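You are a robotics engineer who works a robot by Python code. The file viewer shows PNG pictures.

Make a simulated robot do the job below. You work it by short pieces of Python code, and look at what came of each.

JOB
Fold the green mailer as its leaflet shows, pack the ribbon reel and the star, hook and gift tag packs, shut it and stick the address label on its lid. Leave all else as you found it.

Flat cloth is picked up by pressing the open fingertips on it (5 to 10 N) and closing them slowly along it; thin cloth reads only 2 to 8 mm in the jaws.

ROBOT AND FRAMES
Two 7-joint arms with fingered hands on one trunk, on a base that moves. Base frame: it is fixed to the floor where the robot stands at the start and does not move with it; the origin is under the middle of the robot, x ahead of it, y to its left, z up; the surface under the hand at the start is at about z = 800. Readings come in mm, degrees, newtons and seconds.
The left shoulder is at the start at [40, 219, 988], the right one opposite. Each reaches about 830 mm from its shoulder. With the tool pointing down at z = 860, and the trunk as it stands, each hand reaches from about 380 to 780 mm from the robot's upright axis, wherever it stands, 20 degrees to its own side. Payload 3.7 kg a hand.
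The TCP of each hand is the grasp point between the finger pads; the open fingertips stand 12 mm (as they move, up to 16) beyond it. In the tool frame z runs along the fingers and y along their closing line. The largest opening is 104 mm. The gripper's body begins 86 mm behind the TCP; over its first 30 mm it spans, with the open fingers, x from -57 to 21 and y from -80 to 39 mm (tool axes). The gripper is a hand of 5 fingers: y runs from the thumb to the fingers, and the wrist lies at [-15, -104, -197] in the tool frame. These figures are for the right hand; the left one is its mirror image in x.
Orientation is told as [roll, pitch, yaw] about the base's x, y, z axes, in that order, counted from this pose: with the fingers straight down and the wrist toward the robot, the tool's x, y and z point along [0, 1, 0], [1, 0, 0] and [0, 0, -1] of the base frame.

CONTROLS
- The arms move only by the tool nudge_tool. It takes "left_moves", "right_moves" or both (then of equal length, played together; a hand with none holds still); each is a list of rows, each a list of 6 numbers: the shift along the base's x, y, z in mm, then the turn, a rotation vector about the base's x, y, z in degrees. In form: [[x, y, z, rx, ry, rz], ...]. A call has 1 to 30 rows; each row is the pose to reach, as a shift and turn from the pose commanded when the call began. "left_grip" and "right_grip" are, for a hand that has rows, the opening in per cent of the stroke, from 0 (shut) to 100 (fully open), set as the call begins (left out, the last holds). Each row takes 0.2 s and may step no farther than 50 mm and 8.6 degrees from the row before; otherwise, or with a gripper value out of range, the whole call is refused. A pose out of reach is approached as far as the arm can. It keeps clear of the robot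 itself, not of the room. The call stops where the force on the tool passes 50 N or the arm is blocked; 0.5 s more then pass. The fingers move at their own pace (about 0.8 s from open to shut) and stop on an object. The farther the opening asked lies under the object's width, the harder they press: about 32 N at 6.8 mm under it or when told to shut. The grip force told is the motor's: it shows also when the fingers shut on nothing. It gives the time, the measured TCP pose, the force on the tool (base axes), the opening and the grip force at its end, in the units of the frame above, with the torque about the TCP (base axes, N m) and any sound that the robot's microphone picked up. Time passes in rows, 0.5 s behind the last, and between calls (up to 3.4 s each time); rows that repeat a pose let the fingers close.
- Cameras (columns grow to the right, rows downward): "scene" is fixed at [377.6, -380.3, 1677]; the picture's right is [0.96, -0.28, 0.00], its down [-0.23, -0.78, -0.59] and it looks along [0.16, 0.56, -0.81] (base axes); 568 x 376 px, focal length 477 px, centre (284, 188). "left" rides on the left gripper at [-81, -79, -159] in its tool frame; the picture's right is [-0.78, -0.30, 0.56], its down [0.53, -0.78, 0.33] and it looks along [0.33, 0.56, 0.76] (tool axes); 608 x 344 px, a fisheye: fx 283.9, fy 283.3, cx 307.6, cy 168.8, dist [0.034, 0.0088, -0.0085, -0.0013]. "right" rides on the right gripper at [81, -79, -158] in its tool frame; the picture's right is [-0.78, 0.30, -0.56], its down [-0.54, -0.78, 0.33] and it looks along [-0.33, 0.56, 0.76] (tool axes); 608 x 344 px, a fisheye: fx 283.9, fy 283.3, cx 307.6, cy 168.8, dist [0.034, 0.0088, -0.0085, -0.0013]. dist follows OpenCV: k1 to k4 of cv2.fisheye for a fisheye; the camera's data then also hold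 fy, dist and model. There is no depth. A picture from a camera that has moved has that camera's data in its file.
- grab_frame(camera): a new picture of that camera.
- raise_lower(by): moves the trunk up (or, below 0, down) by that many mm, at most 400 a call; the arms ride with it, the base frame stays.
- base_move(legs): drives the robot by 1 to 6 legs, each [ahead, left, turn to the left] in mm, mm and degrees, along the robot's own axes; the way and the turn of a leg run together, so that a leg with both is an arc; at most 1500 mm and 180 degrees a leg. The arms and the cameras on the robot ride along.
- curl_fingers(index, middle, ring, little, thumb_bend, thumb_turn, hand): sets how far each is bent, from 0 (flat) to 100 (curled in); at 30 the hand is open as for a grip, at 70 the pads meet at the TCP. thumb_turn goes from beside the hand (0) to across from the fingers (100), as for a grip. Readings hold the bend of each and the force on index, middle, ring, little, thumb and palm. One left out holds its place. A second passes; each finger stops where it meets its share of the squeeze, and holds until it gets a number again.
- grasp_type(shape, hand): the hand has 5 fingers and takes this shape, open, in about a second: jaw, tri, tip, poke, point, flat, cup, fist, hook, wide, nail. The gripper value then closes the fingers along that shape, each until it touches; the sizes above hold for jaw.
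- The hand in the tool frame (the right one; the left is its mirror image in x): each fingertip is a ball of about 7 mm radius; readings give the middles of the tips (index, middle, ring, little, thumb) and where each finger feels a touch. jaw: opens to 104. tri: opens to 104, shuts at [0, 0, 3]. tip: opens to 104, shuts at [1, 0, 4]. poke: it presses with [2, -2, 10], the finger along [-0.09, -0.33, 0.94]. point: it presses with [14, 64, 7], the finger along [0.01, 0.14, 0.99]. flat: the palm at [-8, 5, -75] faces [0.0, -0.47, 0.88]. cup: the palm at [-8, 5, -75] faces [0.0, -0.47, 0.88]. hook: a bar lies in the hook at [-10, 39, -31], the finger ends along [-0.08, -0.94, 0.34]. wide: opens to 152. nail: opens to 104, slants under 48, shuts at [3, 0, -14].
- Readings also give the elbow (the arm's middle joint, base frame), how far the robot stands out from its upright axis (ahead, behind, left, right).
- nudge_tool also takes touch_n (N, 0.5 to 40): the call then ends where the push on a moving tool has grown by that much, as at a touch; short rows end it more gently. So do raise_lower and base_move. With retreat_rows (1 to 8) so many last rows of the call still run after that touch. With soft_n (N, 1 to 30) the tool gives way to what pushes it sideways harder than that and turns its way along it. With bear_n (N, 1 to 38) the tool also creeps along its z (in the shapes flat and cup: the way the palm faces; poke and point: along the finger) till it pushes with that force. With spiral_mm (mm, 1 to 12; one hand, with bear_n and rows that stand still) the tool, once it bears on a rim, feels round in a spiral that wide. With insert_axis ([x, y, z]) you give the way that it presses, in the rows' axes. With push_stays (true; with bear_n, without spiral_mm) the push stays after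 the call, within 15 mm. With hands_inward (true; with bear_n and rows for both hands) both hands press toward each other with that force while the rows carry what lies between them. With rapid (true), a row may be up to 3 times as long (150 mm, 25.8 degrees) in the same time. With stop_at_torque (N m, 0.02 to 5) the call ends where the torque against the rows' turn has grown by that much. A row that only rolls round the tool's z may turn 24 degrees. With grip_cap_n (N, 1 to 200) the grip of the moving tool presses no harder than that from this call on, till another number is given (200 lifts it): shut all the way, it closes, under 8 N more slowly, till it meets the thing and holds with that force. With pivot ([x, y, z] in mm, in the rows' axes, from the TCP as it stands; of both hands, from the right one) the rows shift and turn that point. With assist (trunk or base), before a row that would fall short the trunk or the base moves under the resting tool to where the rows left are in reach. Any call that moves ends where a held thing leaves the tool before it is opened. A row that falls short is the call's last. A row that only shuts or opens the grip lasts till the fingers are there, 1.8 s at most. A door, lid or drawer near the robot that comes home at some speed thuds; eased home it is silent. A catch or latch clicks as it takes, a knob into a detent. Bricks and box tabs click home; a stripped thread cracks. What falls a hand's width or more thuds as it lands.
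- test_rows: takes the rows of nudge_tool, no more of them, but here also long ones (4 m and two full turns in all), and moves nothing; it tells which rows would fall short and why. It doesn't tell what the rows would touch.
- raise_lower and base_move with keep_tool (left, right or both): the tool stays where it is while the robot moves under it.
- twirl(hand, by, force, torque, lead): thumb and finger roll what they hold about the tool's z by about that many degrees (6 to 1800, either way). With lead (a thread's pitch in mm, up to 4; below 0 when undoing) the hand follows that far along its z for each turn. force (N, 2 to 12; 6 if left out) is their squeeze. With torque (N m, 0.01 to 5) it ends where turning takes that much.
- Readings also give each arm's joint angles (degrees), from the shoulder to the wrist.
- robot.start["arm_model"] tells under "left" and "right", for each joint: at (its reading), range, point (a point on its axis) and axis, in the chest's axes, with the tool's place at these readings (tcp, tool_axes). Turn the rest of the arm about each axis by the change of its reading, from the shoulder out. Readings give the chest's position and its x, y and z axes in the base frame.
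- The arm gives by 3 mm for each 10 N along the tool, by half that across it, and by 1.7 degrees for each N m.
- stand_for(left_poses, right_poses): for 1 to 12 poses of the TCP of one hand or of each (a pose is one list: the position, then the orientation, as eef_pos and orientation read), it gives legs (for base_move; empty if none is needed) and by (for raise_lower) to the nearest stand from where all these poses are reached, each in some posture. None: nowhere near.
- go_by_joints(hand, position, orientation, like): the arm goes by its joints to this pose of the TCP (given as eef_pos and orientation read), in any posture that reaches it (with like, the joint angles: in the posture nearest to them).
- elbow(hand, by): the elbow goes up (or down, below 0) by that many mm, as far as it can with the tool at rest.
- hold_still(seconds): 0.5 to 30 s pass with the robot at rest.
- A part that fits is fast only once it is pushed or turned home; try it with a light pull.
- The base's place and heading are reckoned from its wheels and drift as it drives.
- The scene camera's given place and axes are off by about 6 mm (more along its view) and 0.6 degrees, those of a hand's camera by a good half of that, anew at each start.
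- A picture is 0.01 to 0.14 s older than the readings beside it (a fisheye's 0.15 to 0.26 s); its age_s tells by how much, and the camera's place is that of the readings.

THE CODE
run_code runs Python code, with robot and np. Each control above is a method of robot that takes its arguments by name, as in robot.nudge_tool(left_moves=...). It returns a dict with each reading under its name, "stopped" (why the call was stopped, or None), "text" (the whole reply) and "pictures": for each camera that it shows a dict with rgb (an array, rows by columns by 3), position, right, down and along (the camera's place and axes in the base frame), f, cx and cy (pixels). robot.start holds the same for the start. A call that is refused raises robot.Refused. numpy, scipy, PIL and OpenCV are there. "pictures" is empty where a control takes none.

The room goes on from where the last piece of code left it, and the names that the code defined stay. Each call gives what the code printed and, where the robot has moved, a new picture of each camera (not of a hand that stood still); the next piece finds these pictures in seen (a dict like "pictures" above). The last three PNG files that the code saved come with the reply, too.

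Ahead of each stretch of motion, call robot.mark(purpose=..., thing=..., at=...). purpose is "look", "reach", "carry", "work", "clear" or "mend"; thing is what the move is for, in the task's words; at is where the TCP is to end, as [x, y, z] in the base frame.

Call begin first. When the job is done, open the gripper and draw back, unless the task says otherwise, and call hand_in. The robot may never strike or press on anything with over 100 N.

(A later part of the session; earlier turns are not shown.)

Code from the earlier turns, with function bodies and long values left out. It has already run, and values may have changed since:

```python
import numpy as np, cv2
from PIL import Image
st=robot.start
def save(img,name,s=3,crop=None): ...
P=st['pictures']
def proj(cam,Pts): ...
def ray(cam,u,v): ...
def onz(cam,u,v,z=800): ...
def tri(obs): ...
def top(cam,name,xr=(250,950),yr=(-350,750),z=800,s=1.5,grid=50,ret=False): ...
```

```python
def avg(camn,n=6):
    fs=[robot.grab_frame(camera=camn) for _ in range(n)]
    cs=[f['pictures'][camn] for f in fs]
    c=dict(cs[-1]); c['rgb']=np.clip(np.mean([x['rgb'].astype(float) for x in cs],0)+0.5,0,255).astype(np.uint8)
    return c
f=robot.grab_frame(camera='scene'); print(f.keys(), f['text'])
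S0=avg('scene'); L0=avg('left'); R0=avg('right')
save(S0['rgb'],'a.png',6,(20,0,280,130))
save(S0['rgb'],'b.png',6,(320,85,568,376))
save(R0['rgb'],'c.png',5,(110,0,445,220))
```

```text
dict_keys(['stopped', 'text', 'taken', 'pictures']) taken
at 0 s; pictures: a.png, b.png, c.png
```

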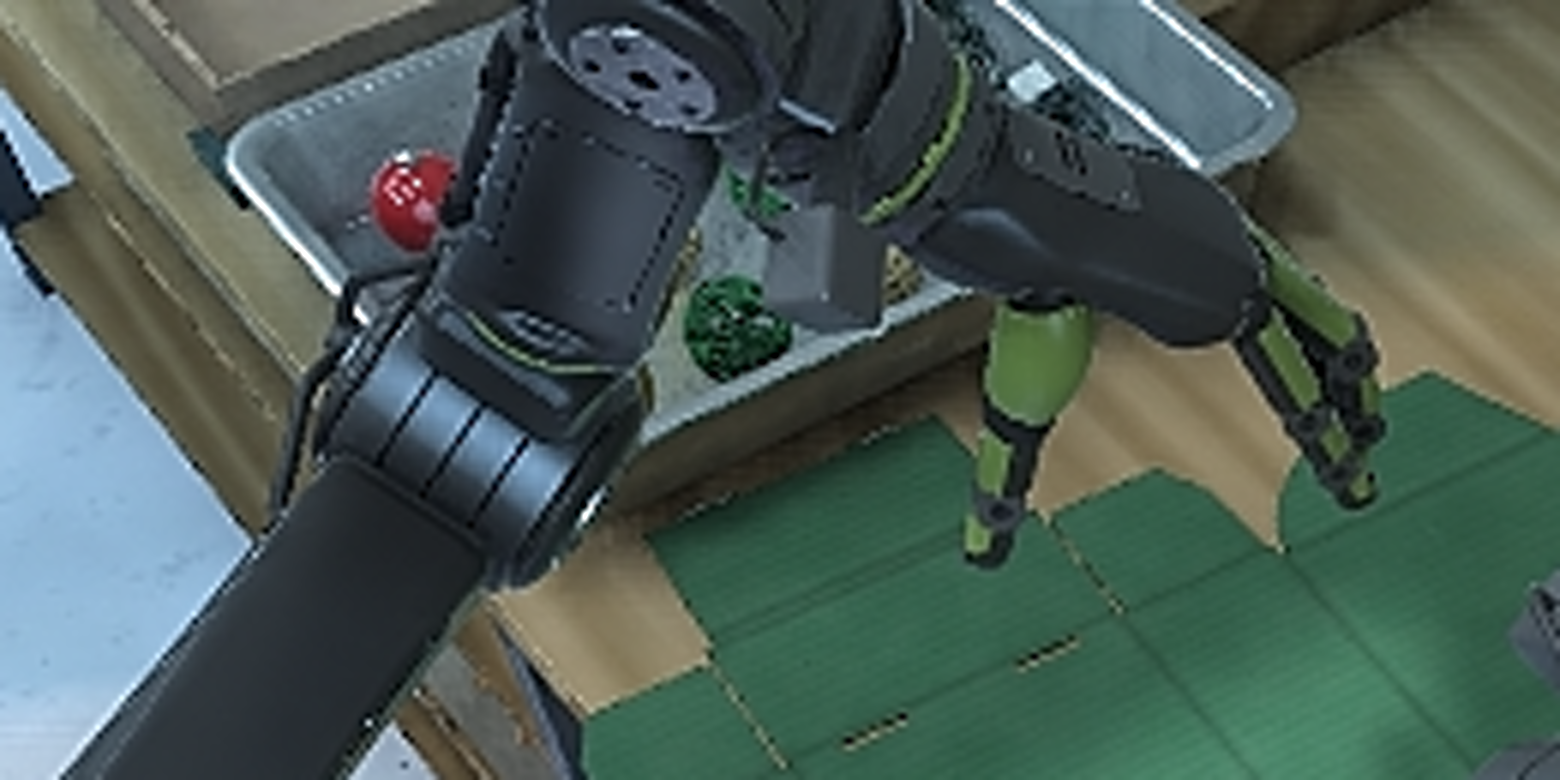

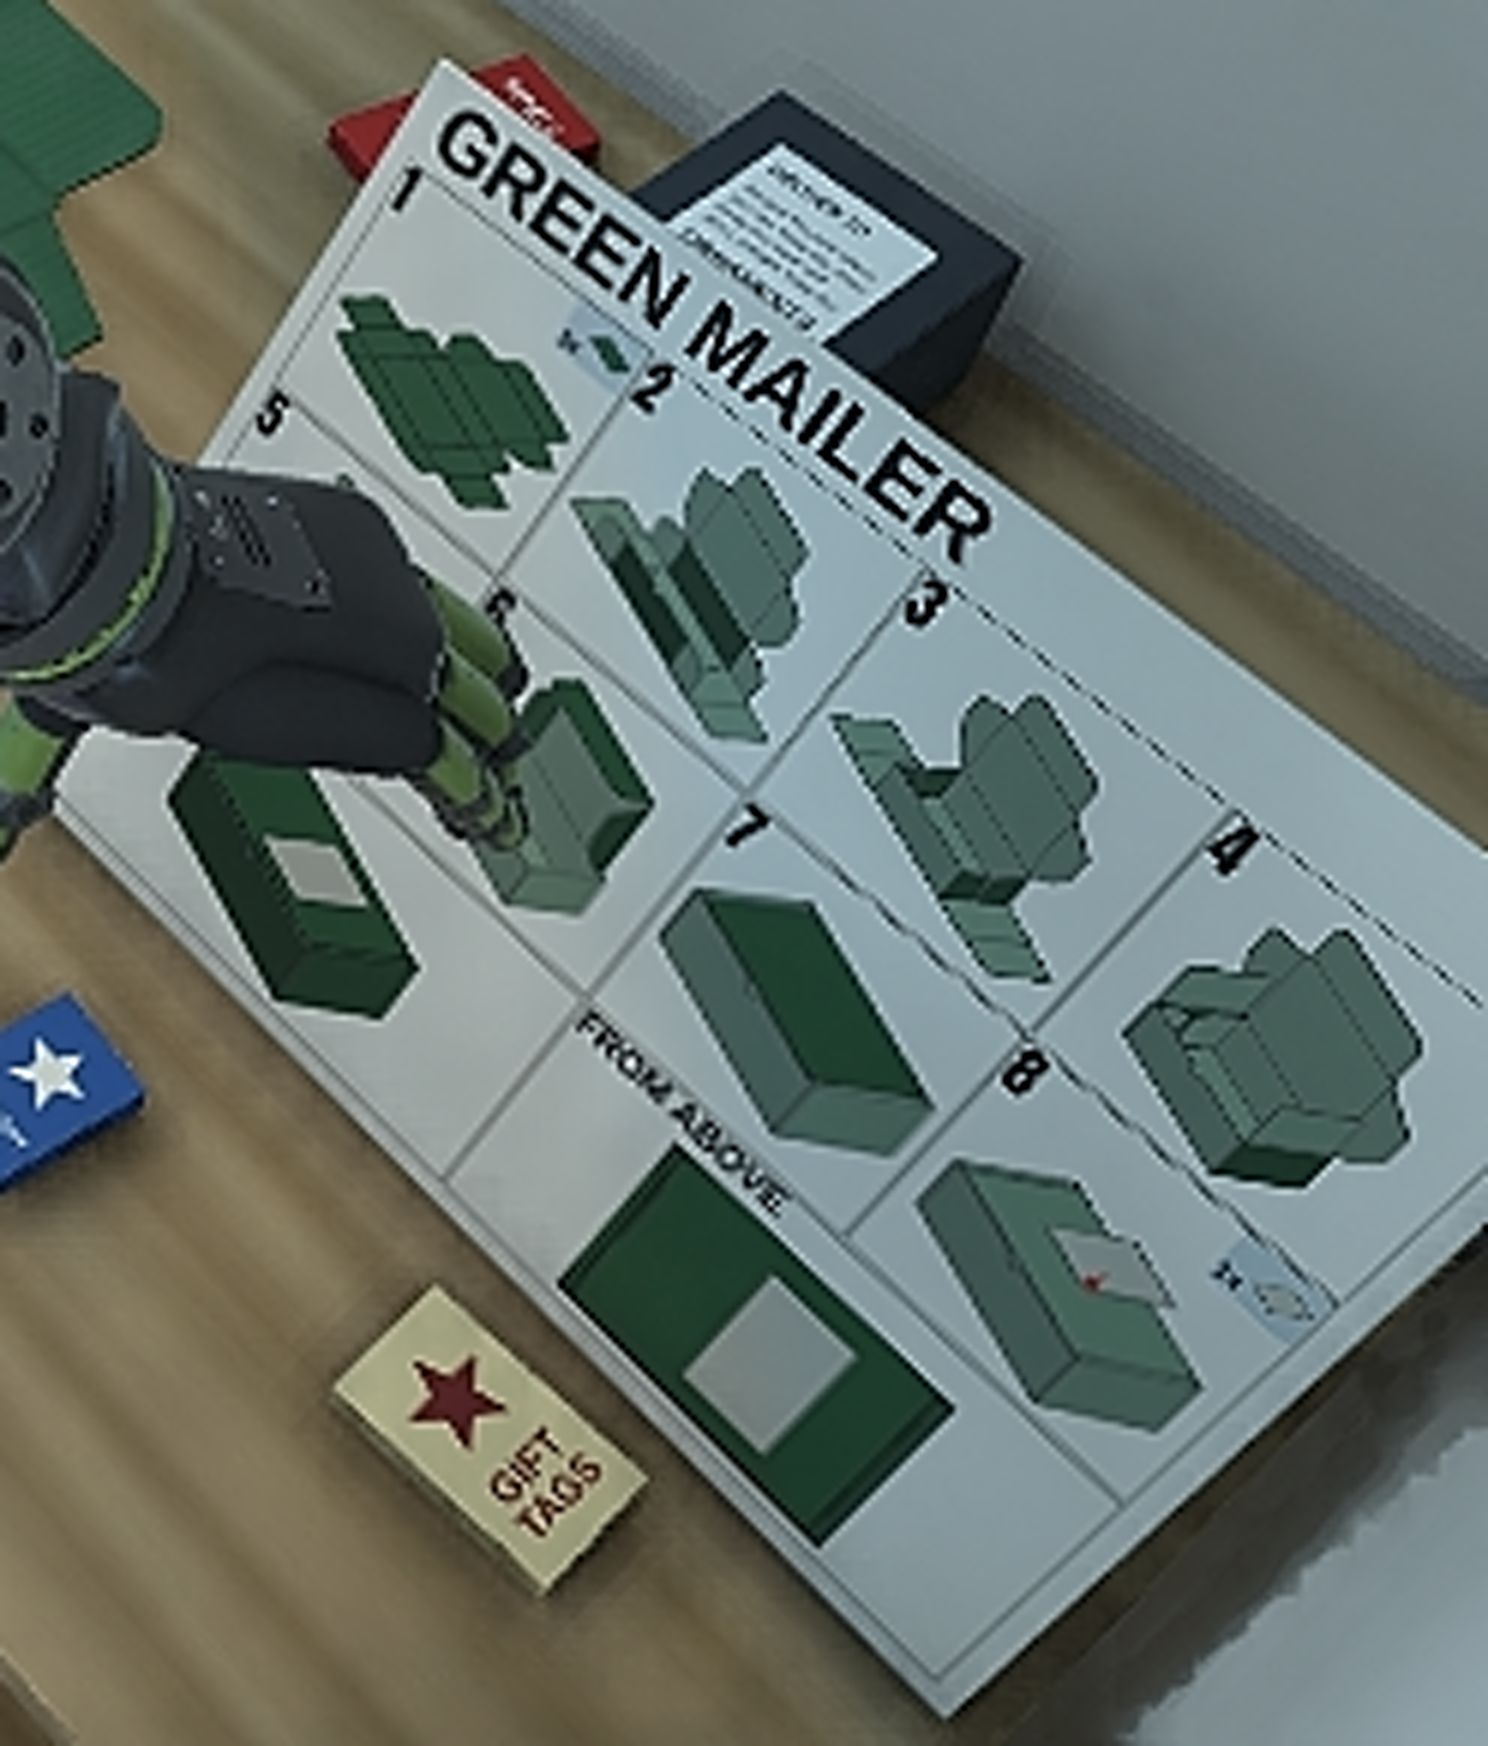

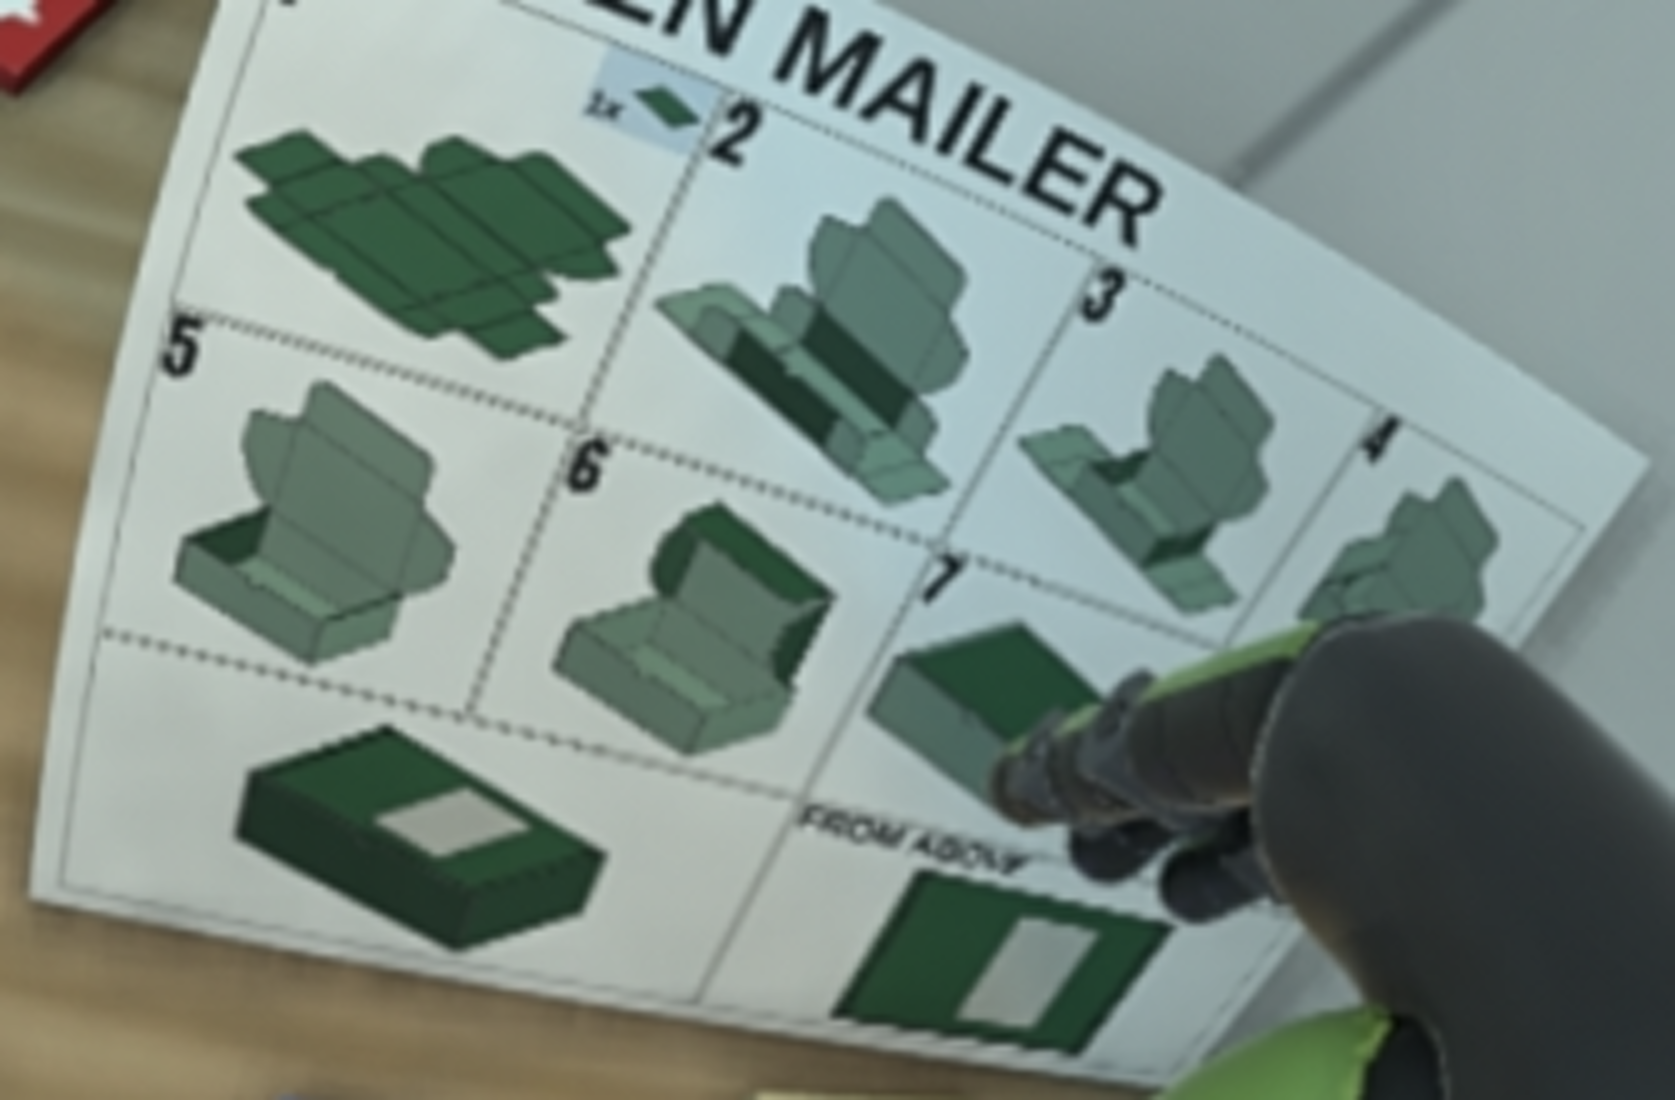

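```python
from scipy.spatial.transform import Rotation as Rot
def topB(cam,name,org,ang,ur=(-200,420),vr=(-340,340),z=802,s=2.5,grid=20,gain=1.0,ret=False):
    us=np.arange(ur[1],ur[0],-1/s); vs=np.arange(vr[1],vr[0],-1/s)
    U,V=np.meshgrid(us,vs,indexing='ij'); c,sn=np.cos(np.radians(ang)),np.sin(np.radians(ang))
    uv=proj(cam,np.stack([org[0]+c*U-sn*V,org[1]+sn*U+c*V,np.full_like(U,z)],-1)).astype(np.float32)
    im=np.ascontiguousarray(np.clip(cv2.remap(cam['rgb'],uv[...,0],uv[...,1],cv2.INTER_CUBIC)*gain,0,255).astype(np.uint8))
    if grid:
        for x in range(int(np.ceil(ur[0]/grid)*grid),ur[1],grid):
            r=int(round((ur[1]-x)*s)); cv2.putText(im,str(x),(2,r+4),0,0.45,(255,0,0),1)
            for y in range(int(np.ceil(vr[0]/grid)*grid),vr[1],grid):
                cc=int(round((vr[1]-y)*s)); cv2.circle(im,(cc,r),1,(255,255,0),-1)
        for y in range(int(np.ceil(vr[0]/grid)*grid),vr[1],grid):
            cc=int(round((vr[1]-y)*s)); cv2.putText(im,str(y),(cc-14,12),0,0.42,(255,0,0),1)
    if name: Image.fromarray(im).save(name)
    if ret: return im
topB(S0,'a.png',(401,411),18.2,gain=1.3)
topB(L0,'b.png',(401,411),18.2,gain=1.3)
```

```text
at 0 s; pictures: a.png, b.png
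```

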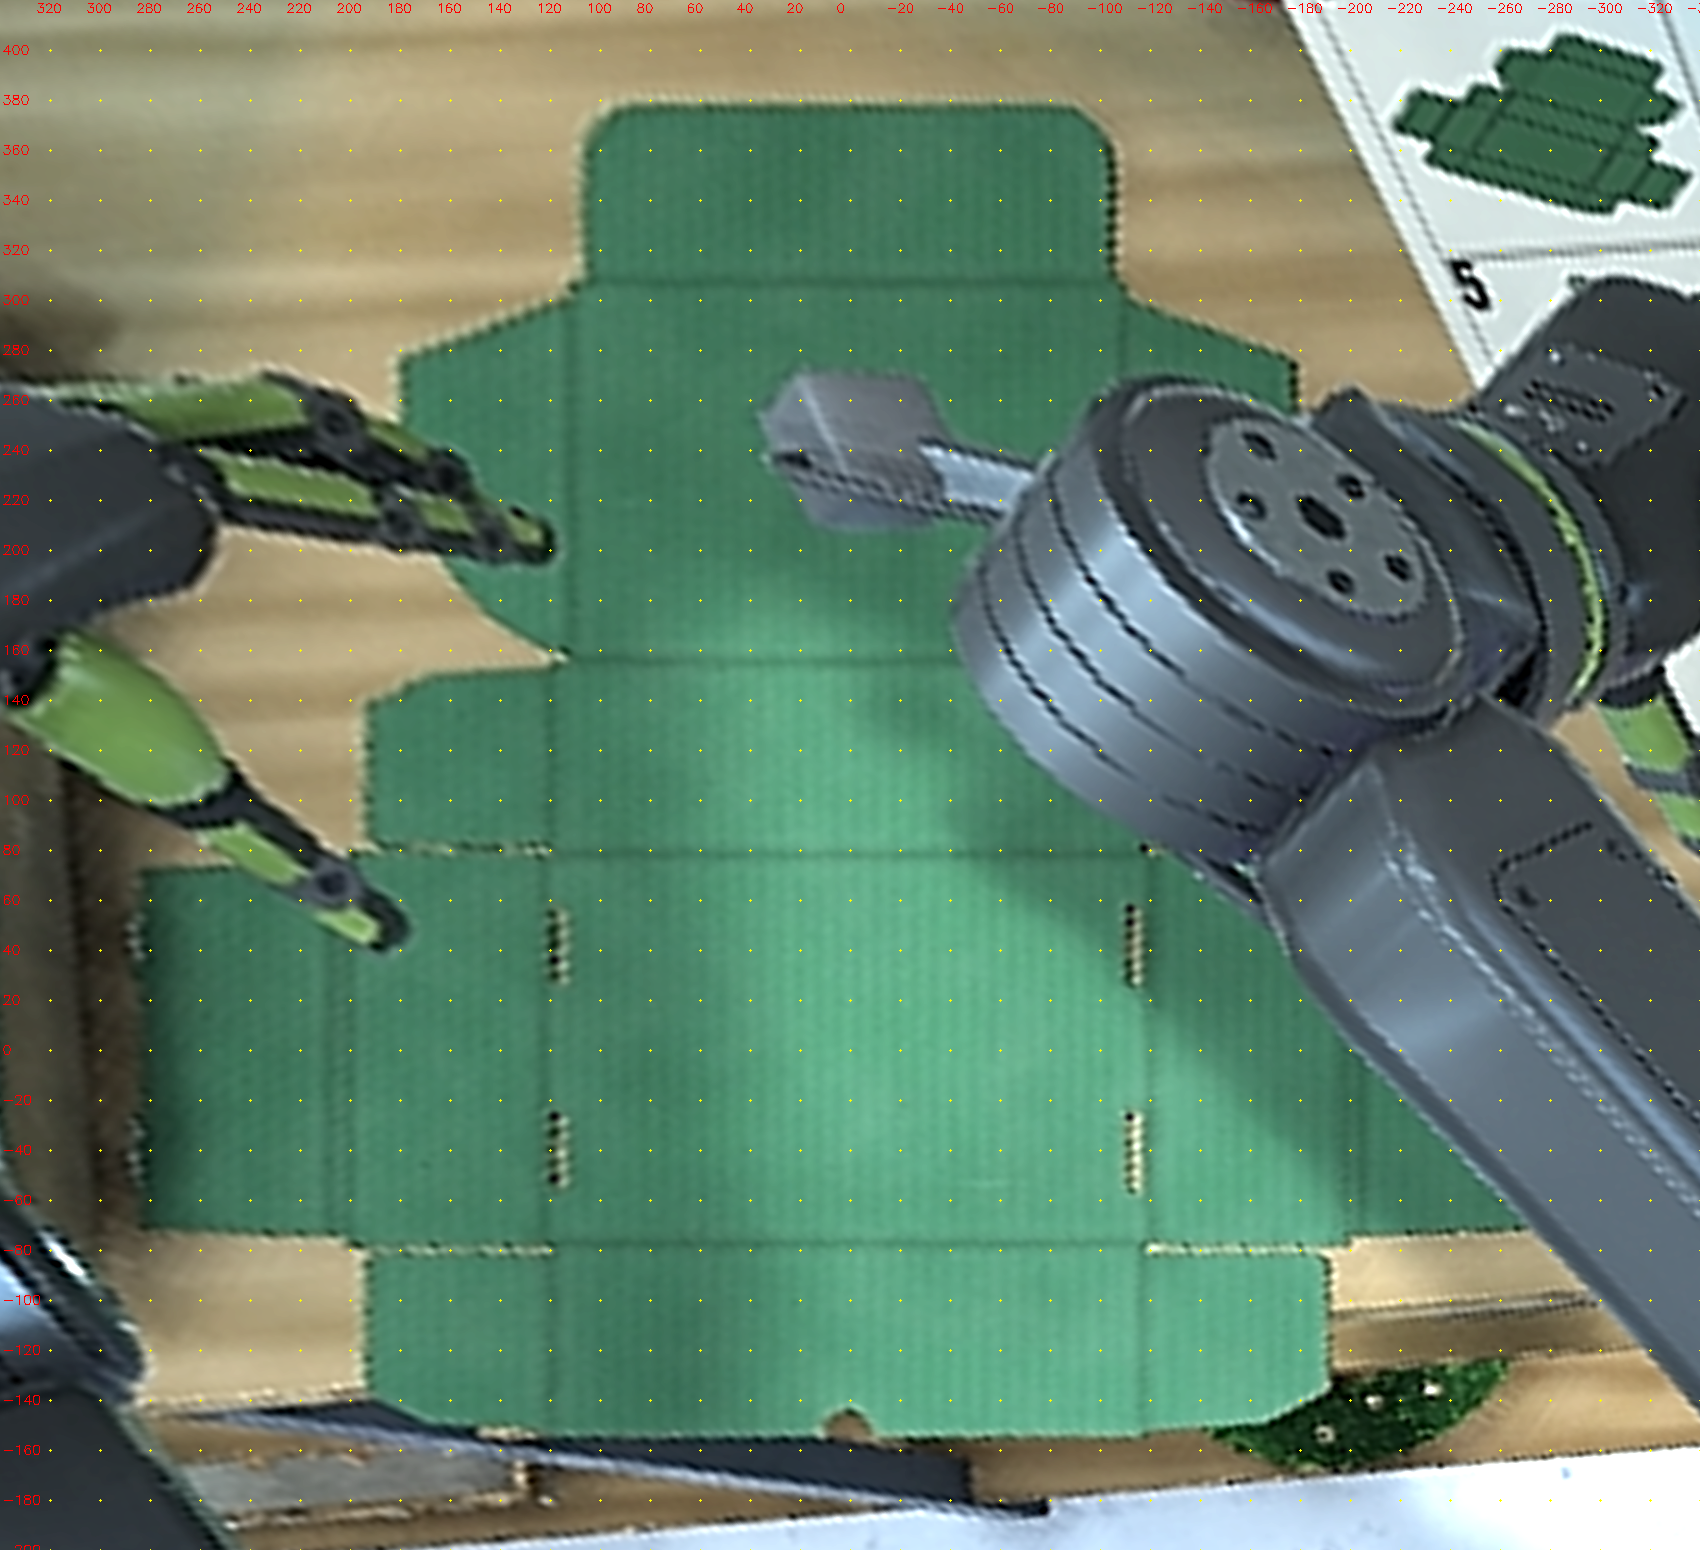

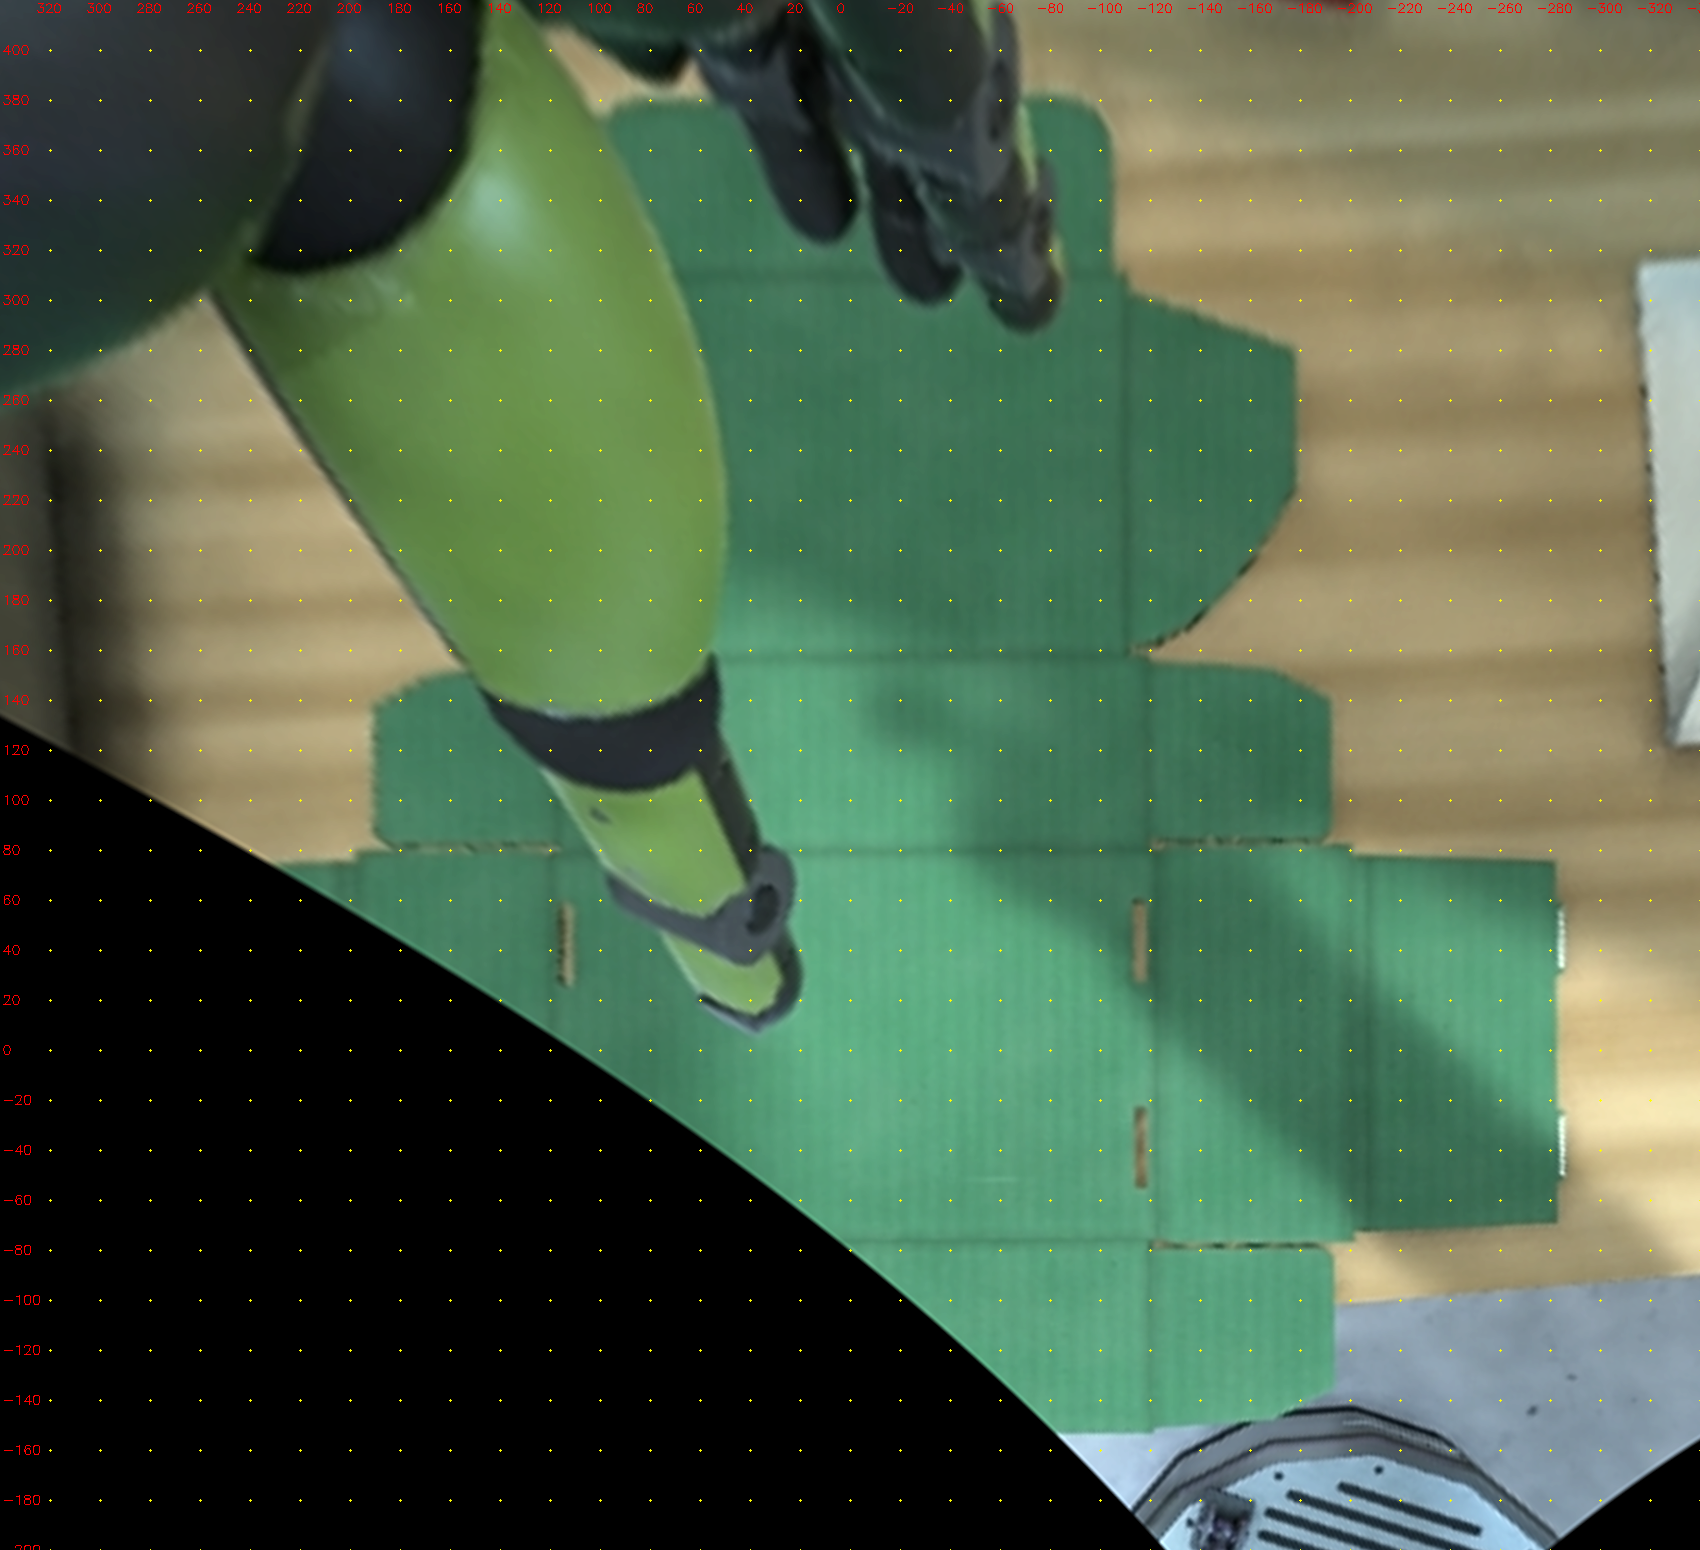

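```python
from scipy.optimize import least_squares
AM=robot.start['arm_model']
R00=np.array([[0,1,0],[1,0,0],[0,0,-1.]]).T
def ori2R(o): return Rot.from_euler('xyz',o,degrees=True).as_matrix()@R00
def R2ori(R): return Rot.from_matrix(R@R00.T).as_euler('xyz',degrees=True)
def rv(v): return Rot.from_rotvec(v,degrees=True).as_matrix()
def fk(h,q):
    m=AM[h]; R=np.eye(3); t=np.zeros(3); pts=[]
    for i in range(7):
        p=np.array(m['point'][i]); a=np.array(m['axis'][i]); a=a/np.linalg.norm(a)
        pts.append(R@p+t)
        Ri=rv(a*(q[i]-m['at'][i])); t=R@(p-Ri@p)+t; R=R@Ri
    return R@np.array(m['tcp'])+t, R@np.array(m['tool_axes']).T, np.array(pts)
def ik(h,p,R,q0=None,w=0.02):
    m=AM[h]; rg=np.array(m['range']); q0=np.clip(np.array(m['at'] if q0 is None else q0,float),rg[:,0]+.5,rg[:,1]-.5)
    def f(q):
        a,B,_=fk(h,q); return np.r_[a-p,3*Rot.from_matrix(B@R.T).as_rotvec(degrees=True),w*(q-q0)]
    s=least_squares(f,q0,bounds=(rg[:,0],rg[:,1])); e=f(s.x)
    return s.x,np.linalg.norm(e[:6])
np.set_printoptions(precision=1,suppress=True,linewidth=160)
for zc in [988,1100,1200]:
    print('chest',zc)
    for h,p,o in [('left',[520,20,812],[0,0,-70]),('right',[320,-130,775],[0,0,50]),('right',[680,-130,812],[0,-20,80]),('right',[520,-100,850],[0,0,0]),('left',[480,150,812],[0,-20,0]),('right',[520,-150,870],[0,0,90])]:
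        q,e=ik(h,np.array(p)-[2,2,zc],ori2R(o)); print(h,p,o,q,round(e,1),fk(h,q)[2][3]+[0,0,zc])
```

```text
chest 988
left [520, 20, 812] [0, 0, -70] [ 67.4  21.8 -51.4  87.5  75.7 -81.1 -15.8] 0.0 [320.5 320.9 885.6]
right [320, -130, 775] [0, 0, 50] [  91.8   66.3  -96.4  144.  -112.8   54.7 -145.7] 2.0 [ 183.8 -503.2  990.4]
right [680, -130, 812] [0, -20, 80] [  90.4    9.3 -142.     7.7 -160.9  -79.2  -92.2] 12.0 [ 353.4 -259.6  975.1]
right [520, -100, 850] [0, 0, 0] [  97.1   35.6  -87.8  107.4 -117.8   83.  -106.9] 0.0 [ 305.8 -388.8 1022.4]
left [480, 150, 812] [0, -20, 0] [ 56.   45.2 -58.2 133.   21.1 -91.8  67.4] 0.0 [239.7 430.8 866.5]
right [520, -150, 870] [0, 0, 90] [ 139.    36.7 -147.   116.8  -98.    12.2 -172. ] 107.2 [ 221.7 -401.8 1174.2]
chest 1100
left [520, 20, 812] [0, 0, -70] [ 57.1  23.  -56.5  85.   70.9 -69.4 -21.9] 0.0 [295.3 326.3 948.9]
right [320, -130, 775] [0, 0, 50] [  74.4   63.2 -105.9  137.8 -141.6   45.3 -138.6] 0.0 [ 191.2 -495.  1051.8]
right [680, -130, 812] [0, -20, 80] [  79.9    9.1 -137.2    7.6 -163.1  -71.3 -101.1] 21.1 [ 346.3 -257.4 1031.1]
right [520, -100, 850] [0, 0, 0] [  84.7   35.6  -93.5  107.6 -132.4   75.6 -101.2] 0.0 [ 306.6 -388.9 1074.3]
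left [480, 150, 812] [0, -20, 0] [ 41.7  45.8 -65.4 126.2   2.9 -78.5  72.6] 0.0 [200.6 432.7 932.4]
right [520, -150, 870] [0, 0, 90] [ 122.6   35.8 -147.   110.7 -108.7    7.2 -172. ] 85.9 [ 269.3 -397.4 1228.3]
chest 1200
left [520, 20, 812] [0, 0, -70] [ 49.5  20.8 -59.7  75.9  68.6 -58.9 -30.6] 0.0 [ 275.4  314.3 1012.8]
right [320, -130, 775] [0, 0, 50] [  57.8   57.7 -105.7  124.6 -159.2   37.3 -134.1] 0.0 [ 192.8 -478.2 1096.5]
right [680, -130, 812] [0, -20, 80] [  70.9    8.4 -133.6    7.6 -163.5  -61.7 -109.5] 39.5 [ 332.5 -252.5 1084.4]
right [520, -100, 850] [0, 0, 0] [  73.2   33.4  -97.2  101.3 -145.    68.1  -97.6] 0.0 [ 301.6 -378.7 1118.6]
left [480, 150, 812] [0, -20, 0] [ 32.6  42.9 -69.9 113.6 -10.9 -66.6  79.6] 0.0 [176.3 420.2 998.7]
right [520, -150, 870] [0, 0, 90] [ 107.5   33.4 -147.   100.8 -116.8    0.3 -172. ] 71.2 [ 301.5 -386.2 1265.9]
at 0 s; pictures: none, as the robot has not moved
```

```python
ims=[]
for z in (150,250,350):
    a=top(S0,None,xr=(-100,600),yr=(-400,500),z=z,s=0.7,grid=100,ret=True); b=top(L0,None,xr=(-100,600),yr=(-400,500),z=z,s=0.7,grid=100,ret=True); c=top(R0,None,xr=(-100,600),yr=(-400,500),z=z,s=0.7,grid=100,ret=True)
    ims.append(np.hstack([a,b,c]))
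Image.fromarray(np.vstack(ims)).save('a.png')
print(robot.start['stands out'])
```

```text
[665.0, 427.0, 555.0, 327.0]
at 0 s; pictures: a.png
```

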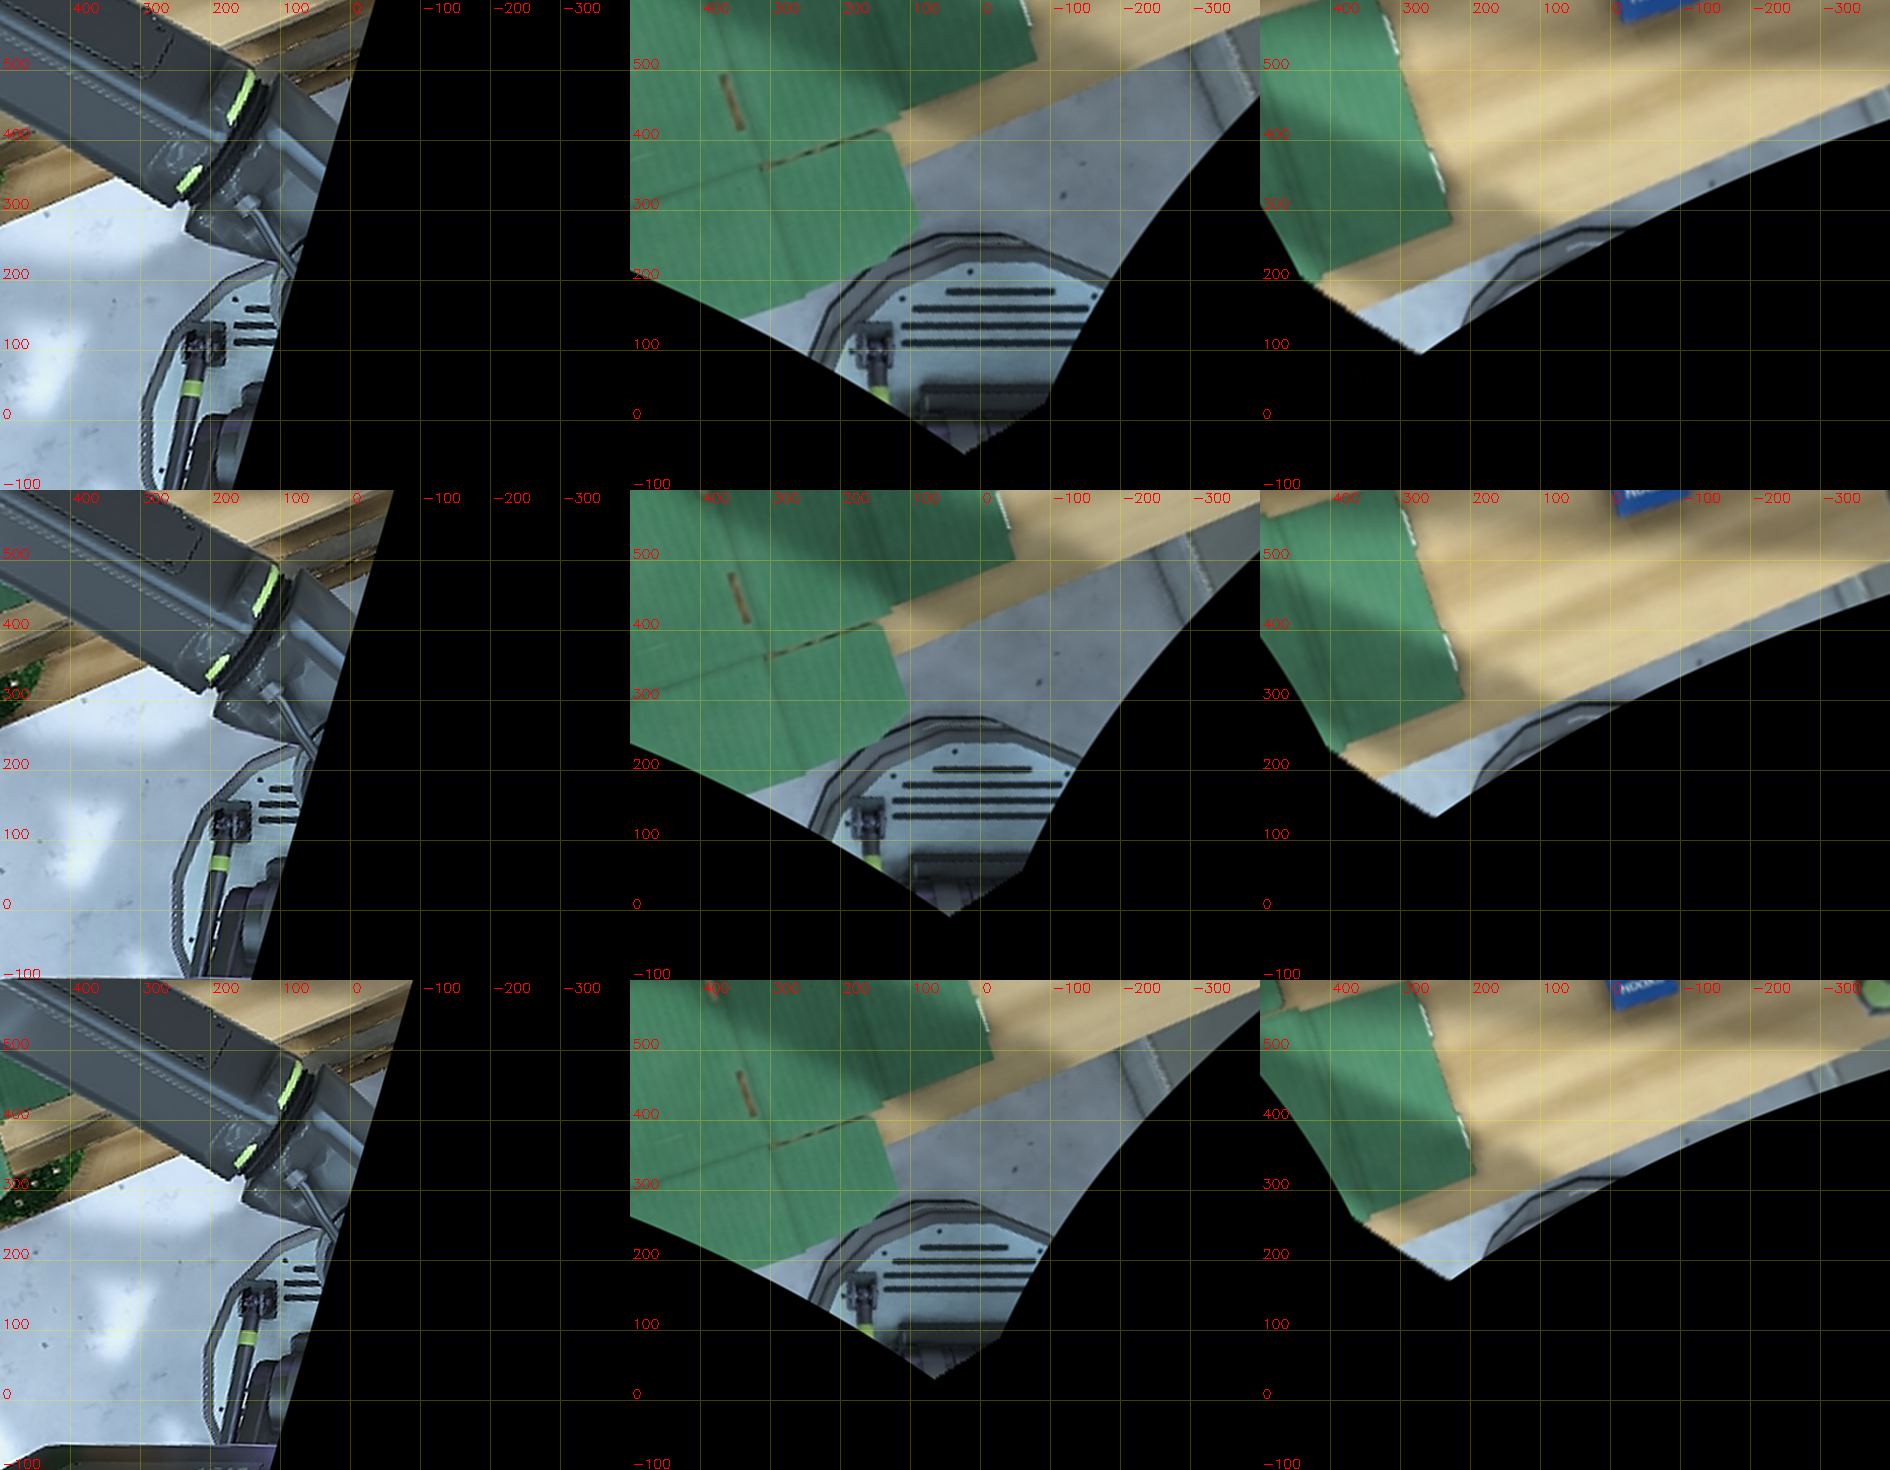

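```python
save(S0['rgb'],'a.png',10,(300,140,420,240))
save(S0['rgb'],'b.png',10,(140,0,270,105))
pr=np.array(st['right_eef_pos']); Rr=ori2R(st['right_orientation'])
pl=np.array(st['left_eef_pos']); Rl=ori2R(st['left_orientation'])
tipsR=pr+np.array(st['right_fingertips'])@Rr.T; tipsL=pl+np.array(st['left_fingertips'])@Rl.T
print(proj(S0,tipsR),proj(R0,tipsR)); print(proj(S0,tipsL),proj(L0,tipsL))
# side view of the left hand: plane y = tool x=-5 (index) seen from the scene camera
def plane(cam,name,o,a,b,ar,br,s=4,grid=20,gain=1.5):
    A,B=np.meshgrid(np.arange(ar[0],ar[1],1/s),np.arange(br[0],br[1],1/s))
    uv=proj(cam,o+A[...,None]*a+B[...,None]*b).astype(np.float32)
    im=np.ascontiguousarray(np.clip(cv2.remap(cam['rgb'],uv[...,0],uv[...,1],cv2.INTER_CUBIC)*float(gain),0,255).astype(np.uint8))
    if grid:
      for x in range(int(np.ceil(ar[0]/grid)*grid),ar[1],grid):
        c=int((x-ar[0])*s); cv2.putText(im,str(x),(c-10,12),0,0.42,(255,0,0),1)
        for y in range(int(np.ceil(br[0]/grid)*grid),br[1],grid):
            r=int((y-br[0])*s); cv2.circle(im,(c,r),1,(255,255,0),-1); cv2.putText(im,str(y),(2,r+4),0,0.42,(255,0,0),1)
    if name: Image.fromarray(im).save(name)
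    return im
a=plane(S0,None,pl+Rl[:,0]*-8,Rl[:,1],Rl[:,2],(-120,100),(-200,30)); b=plane(L0,None,pl+Rl[:,0]*-8,Rl[:,1],Rl[:,2],(-120,100),(-200,30))
Image.fromarray(np.hstack([a,b])).save('c.png')
```

```text
[[386.3 203.2]
 [391.3 212.3]
 [396.7 219.7]
 [401.7 221.3]
 [316.1 223.8]] [[317.1 151.4]
 [332.2 162.4]
 [351.4 171.5]
 [380.  175.9]
 [271.3 301.7]]
[[244.3  81.8]
 [243.   77.2]
 [241.4  69.3]
 [237.5  57.4]
 [184.1  91.3]] [[294.2 154.9]
 [280.7 165.1]
 [260.8 172.9]
 [233.2 178.9]
 [339.5 303. ]]
at 0 s; pictures: a.png, b.png, c.png
```

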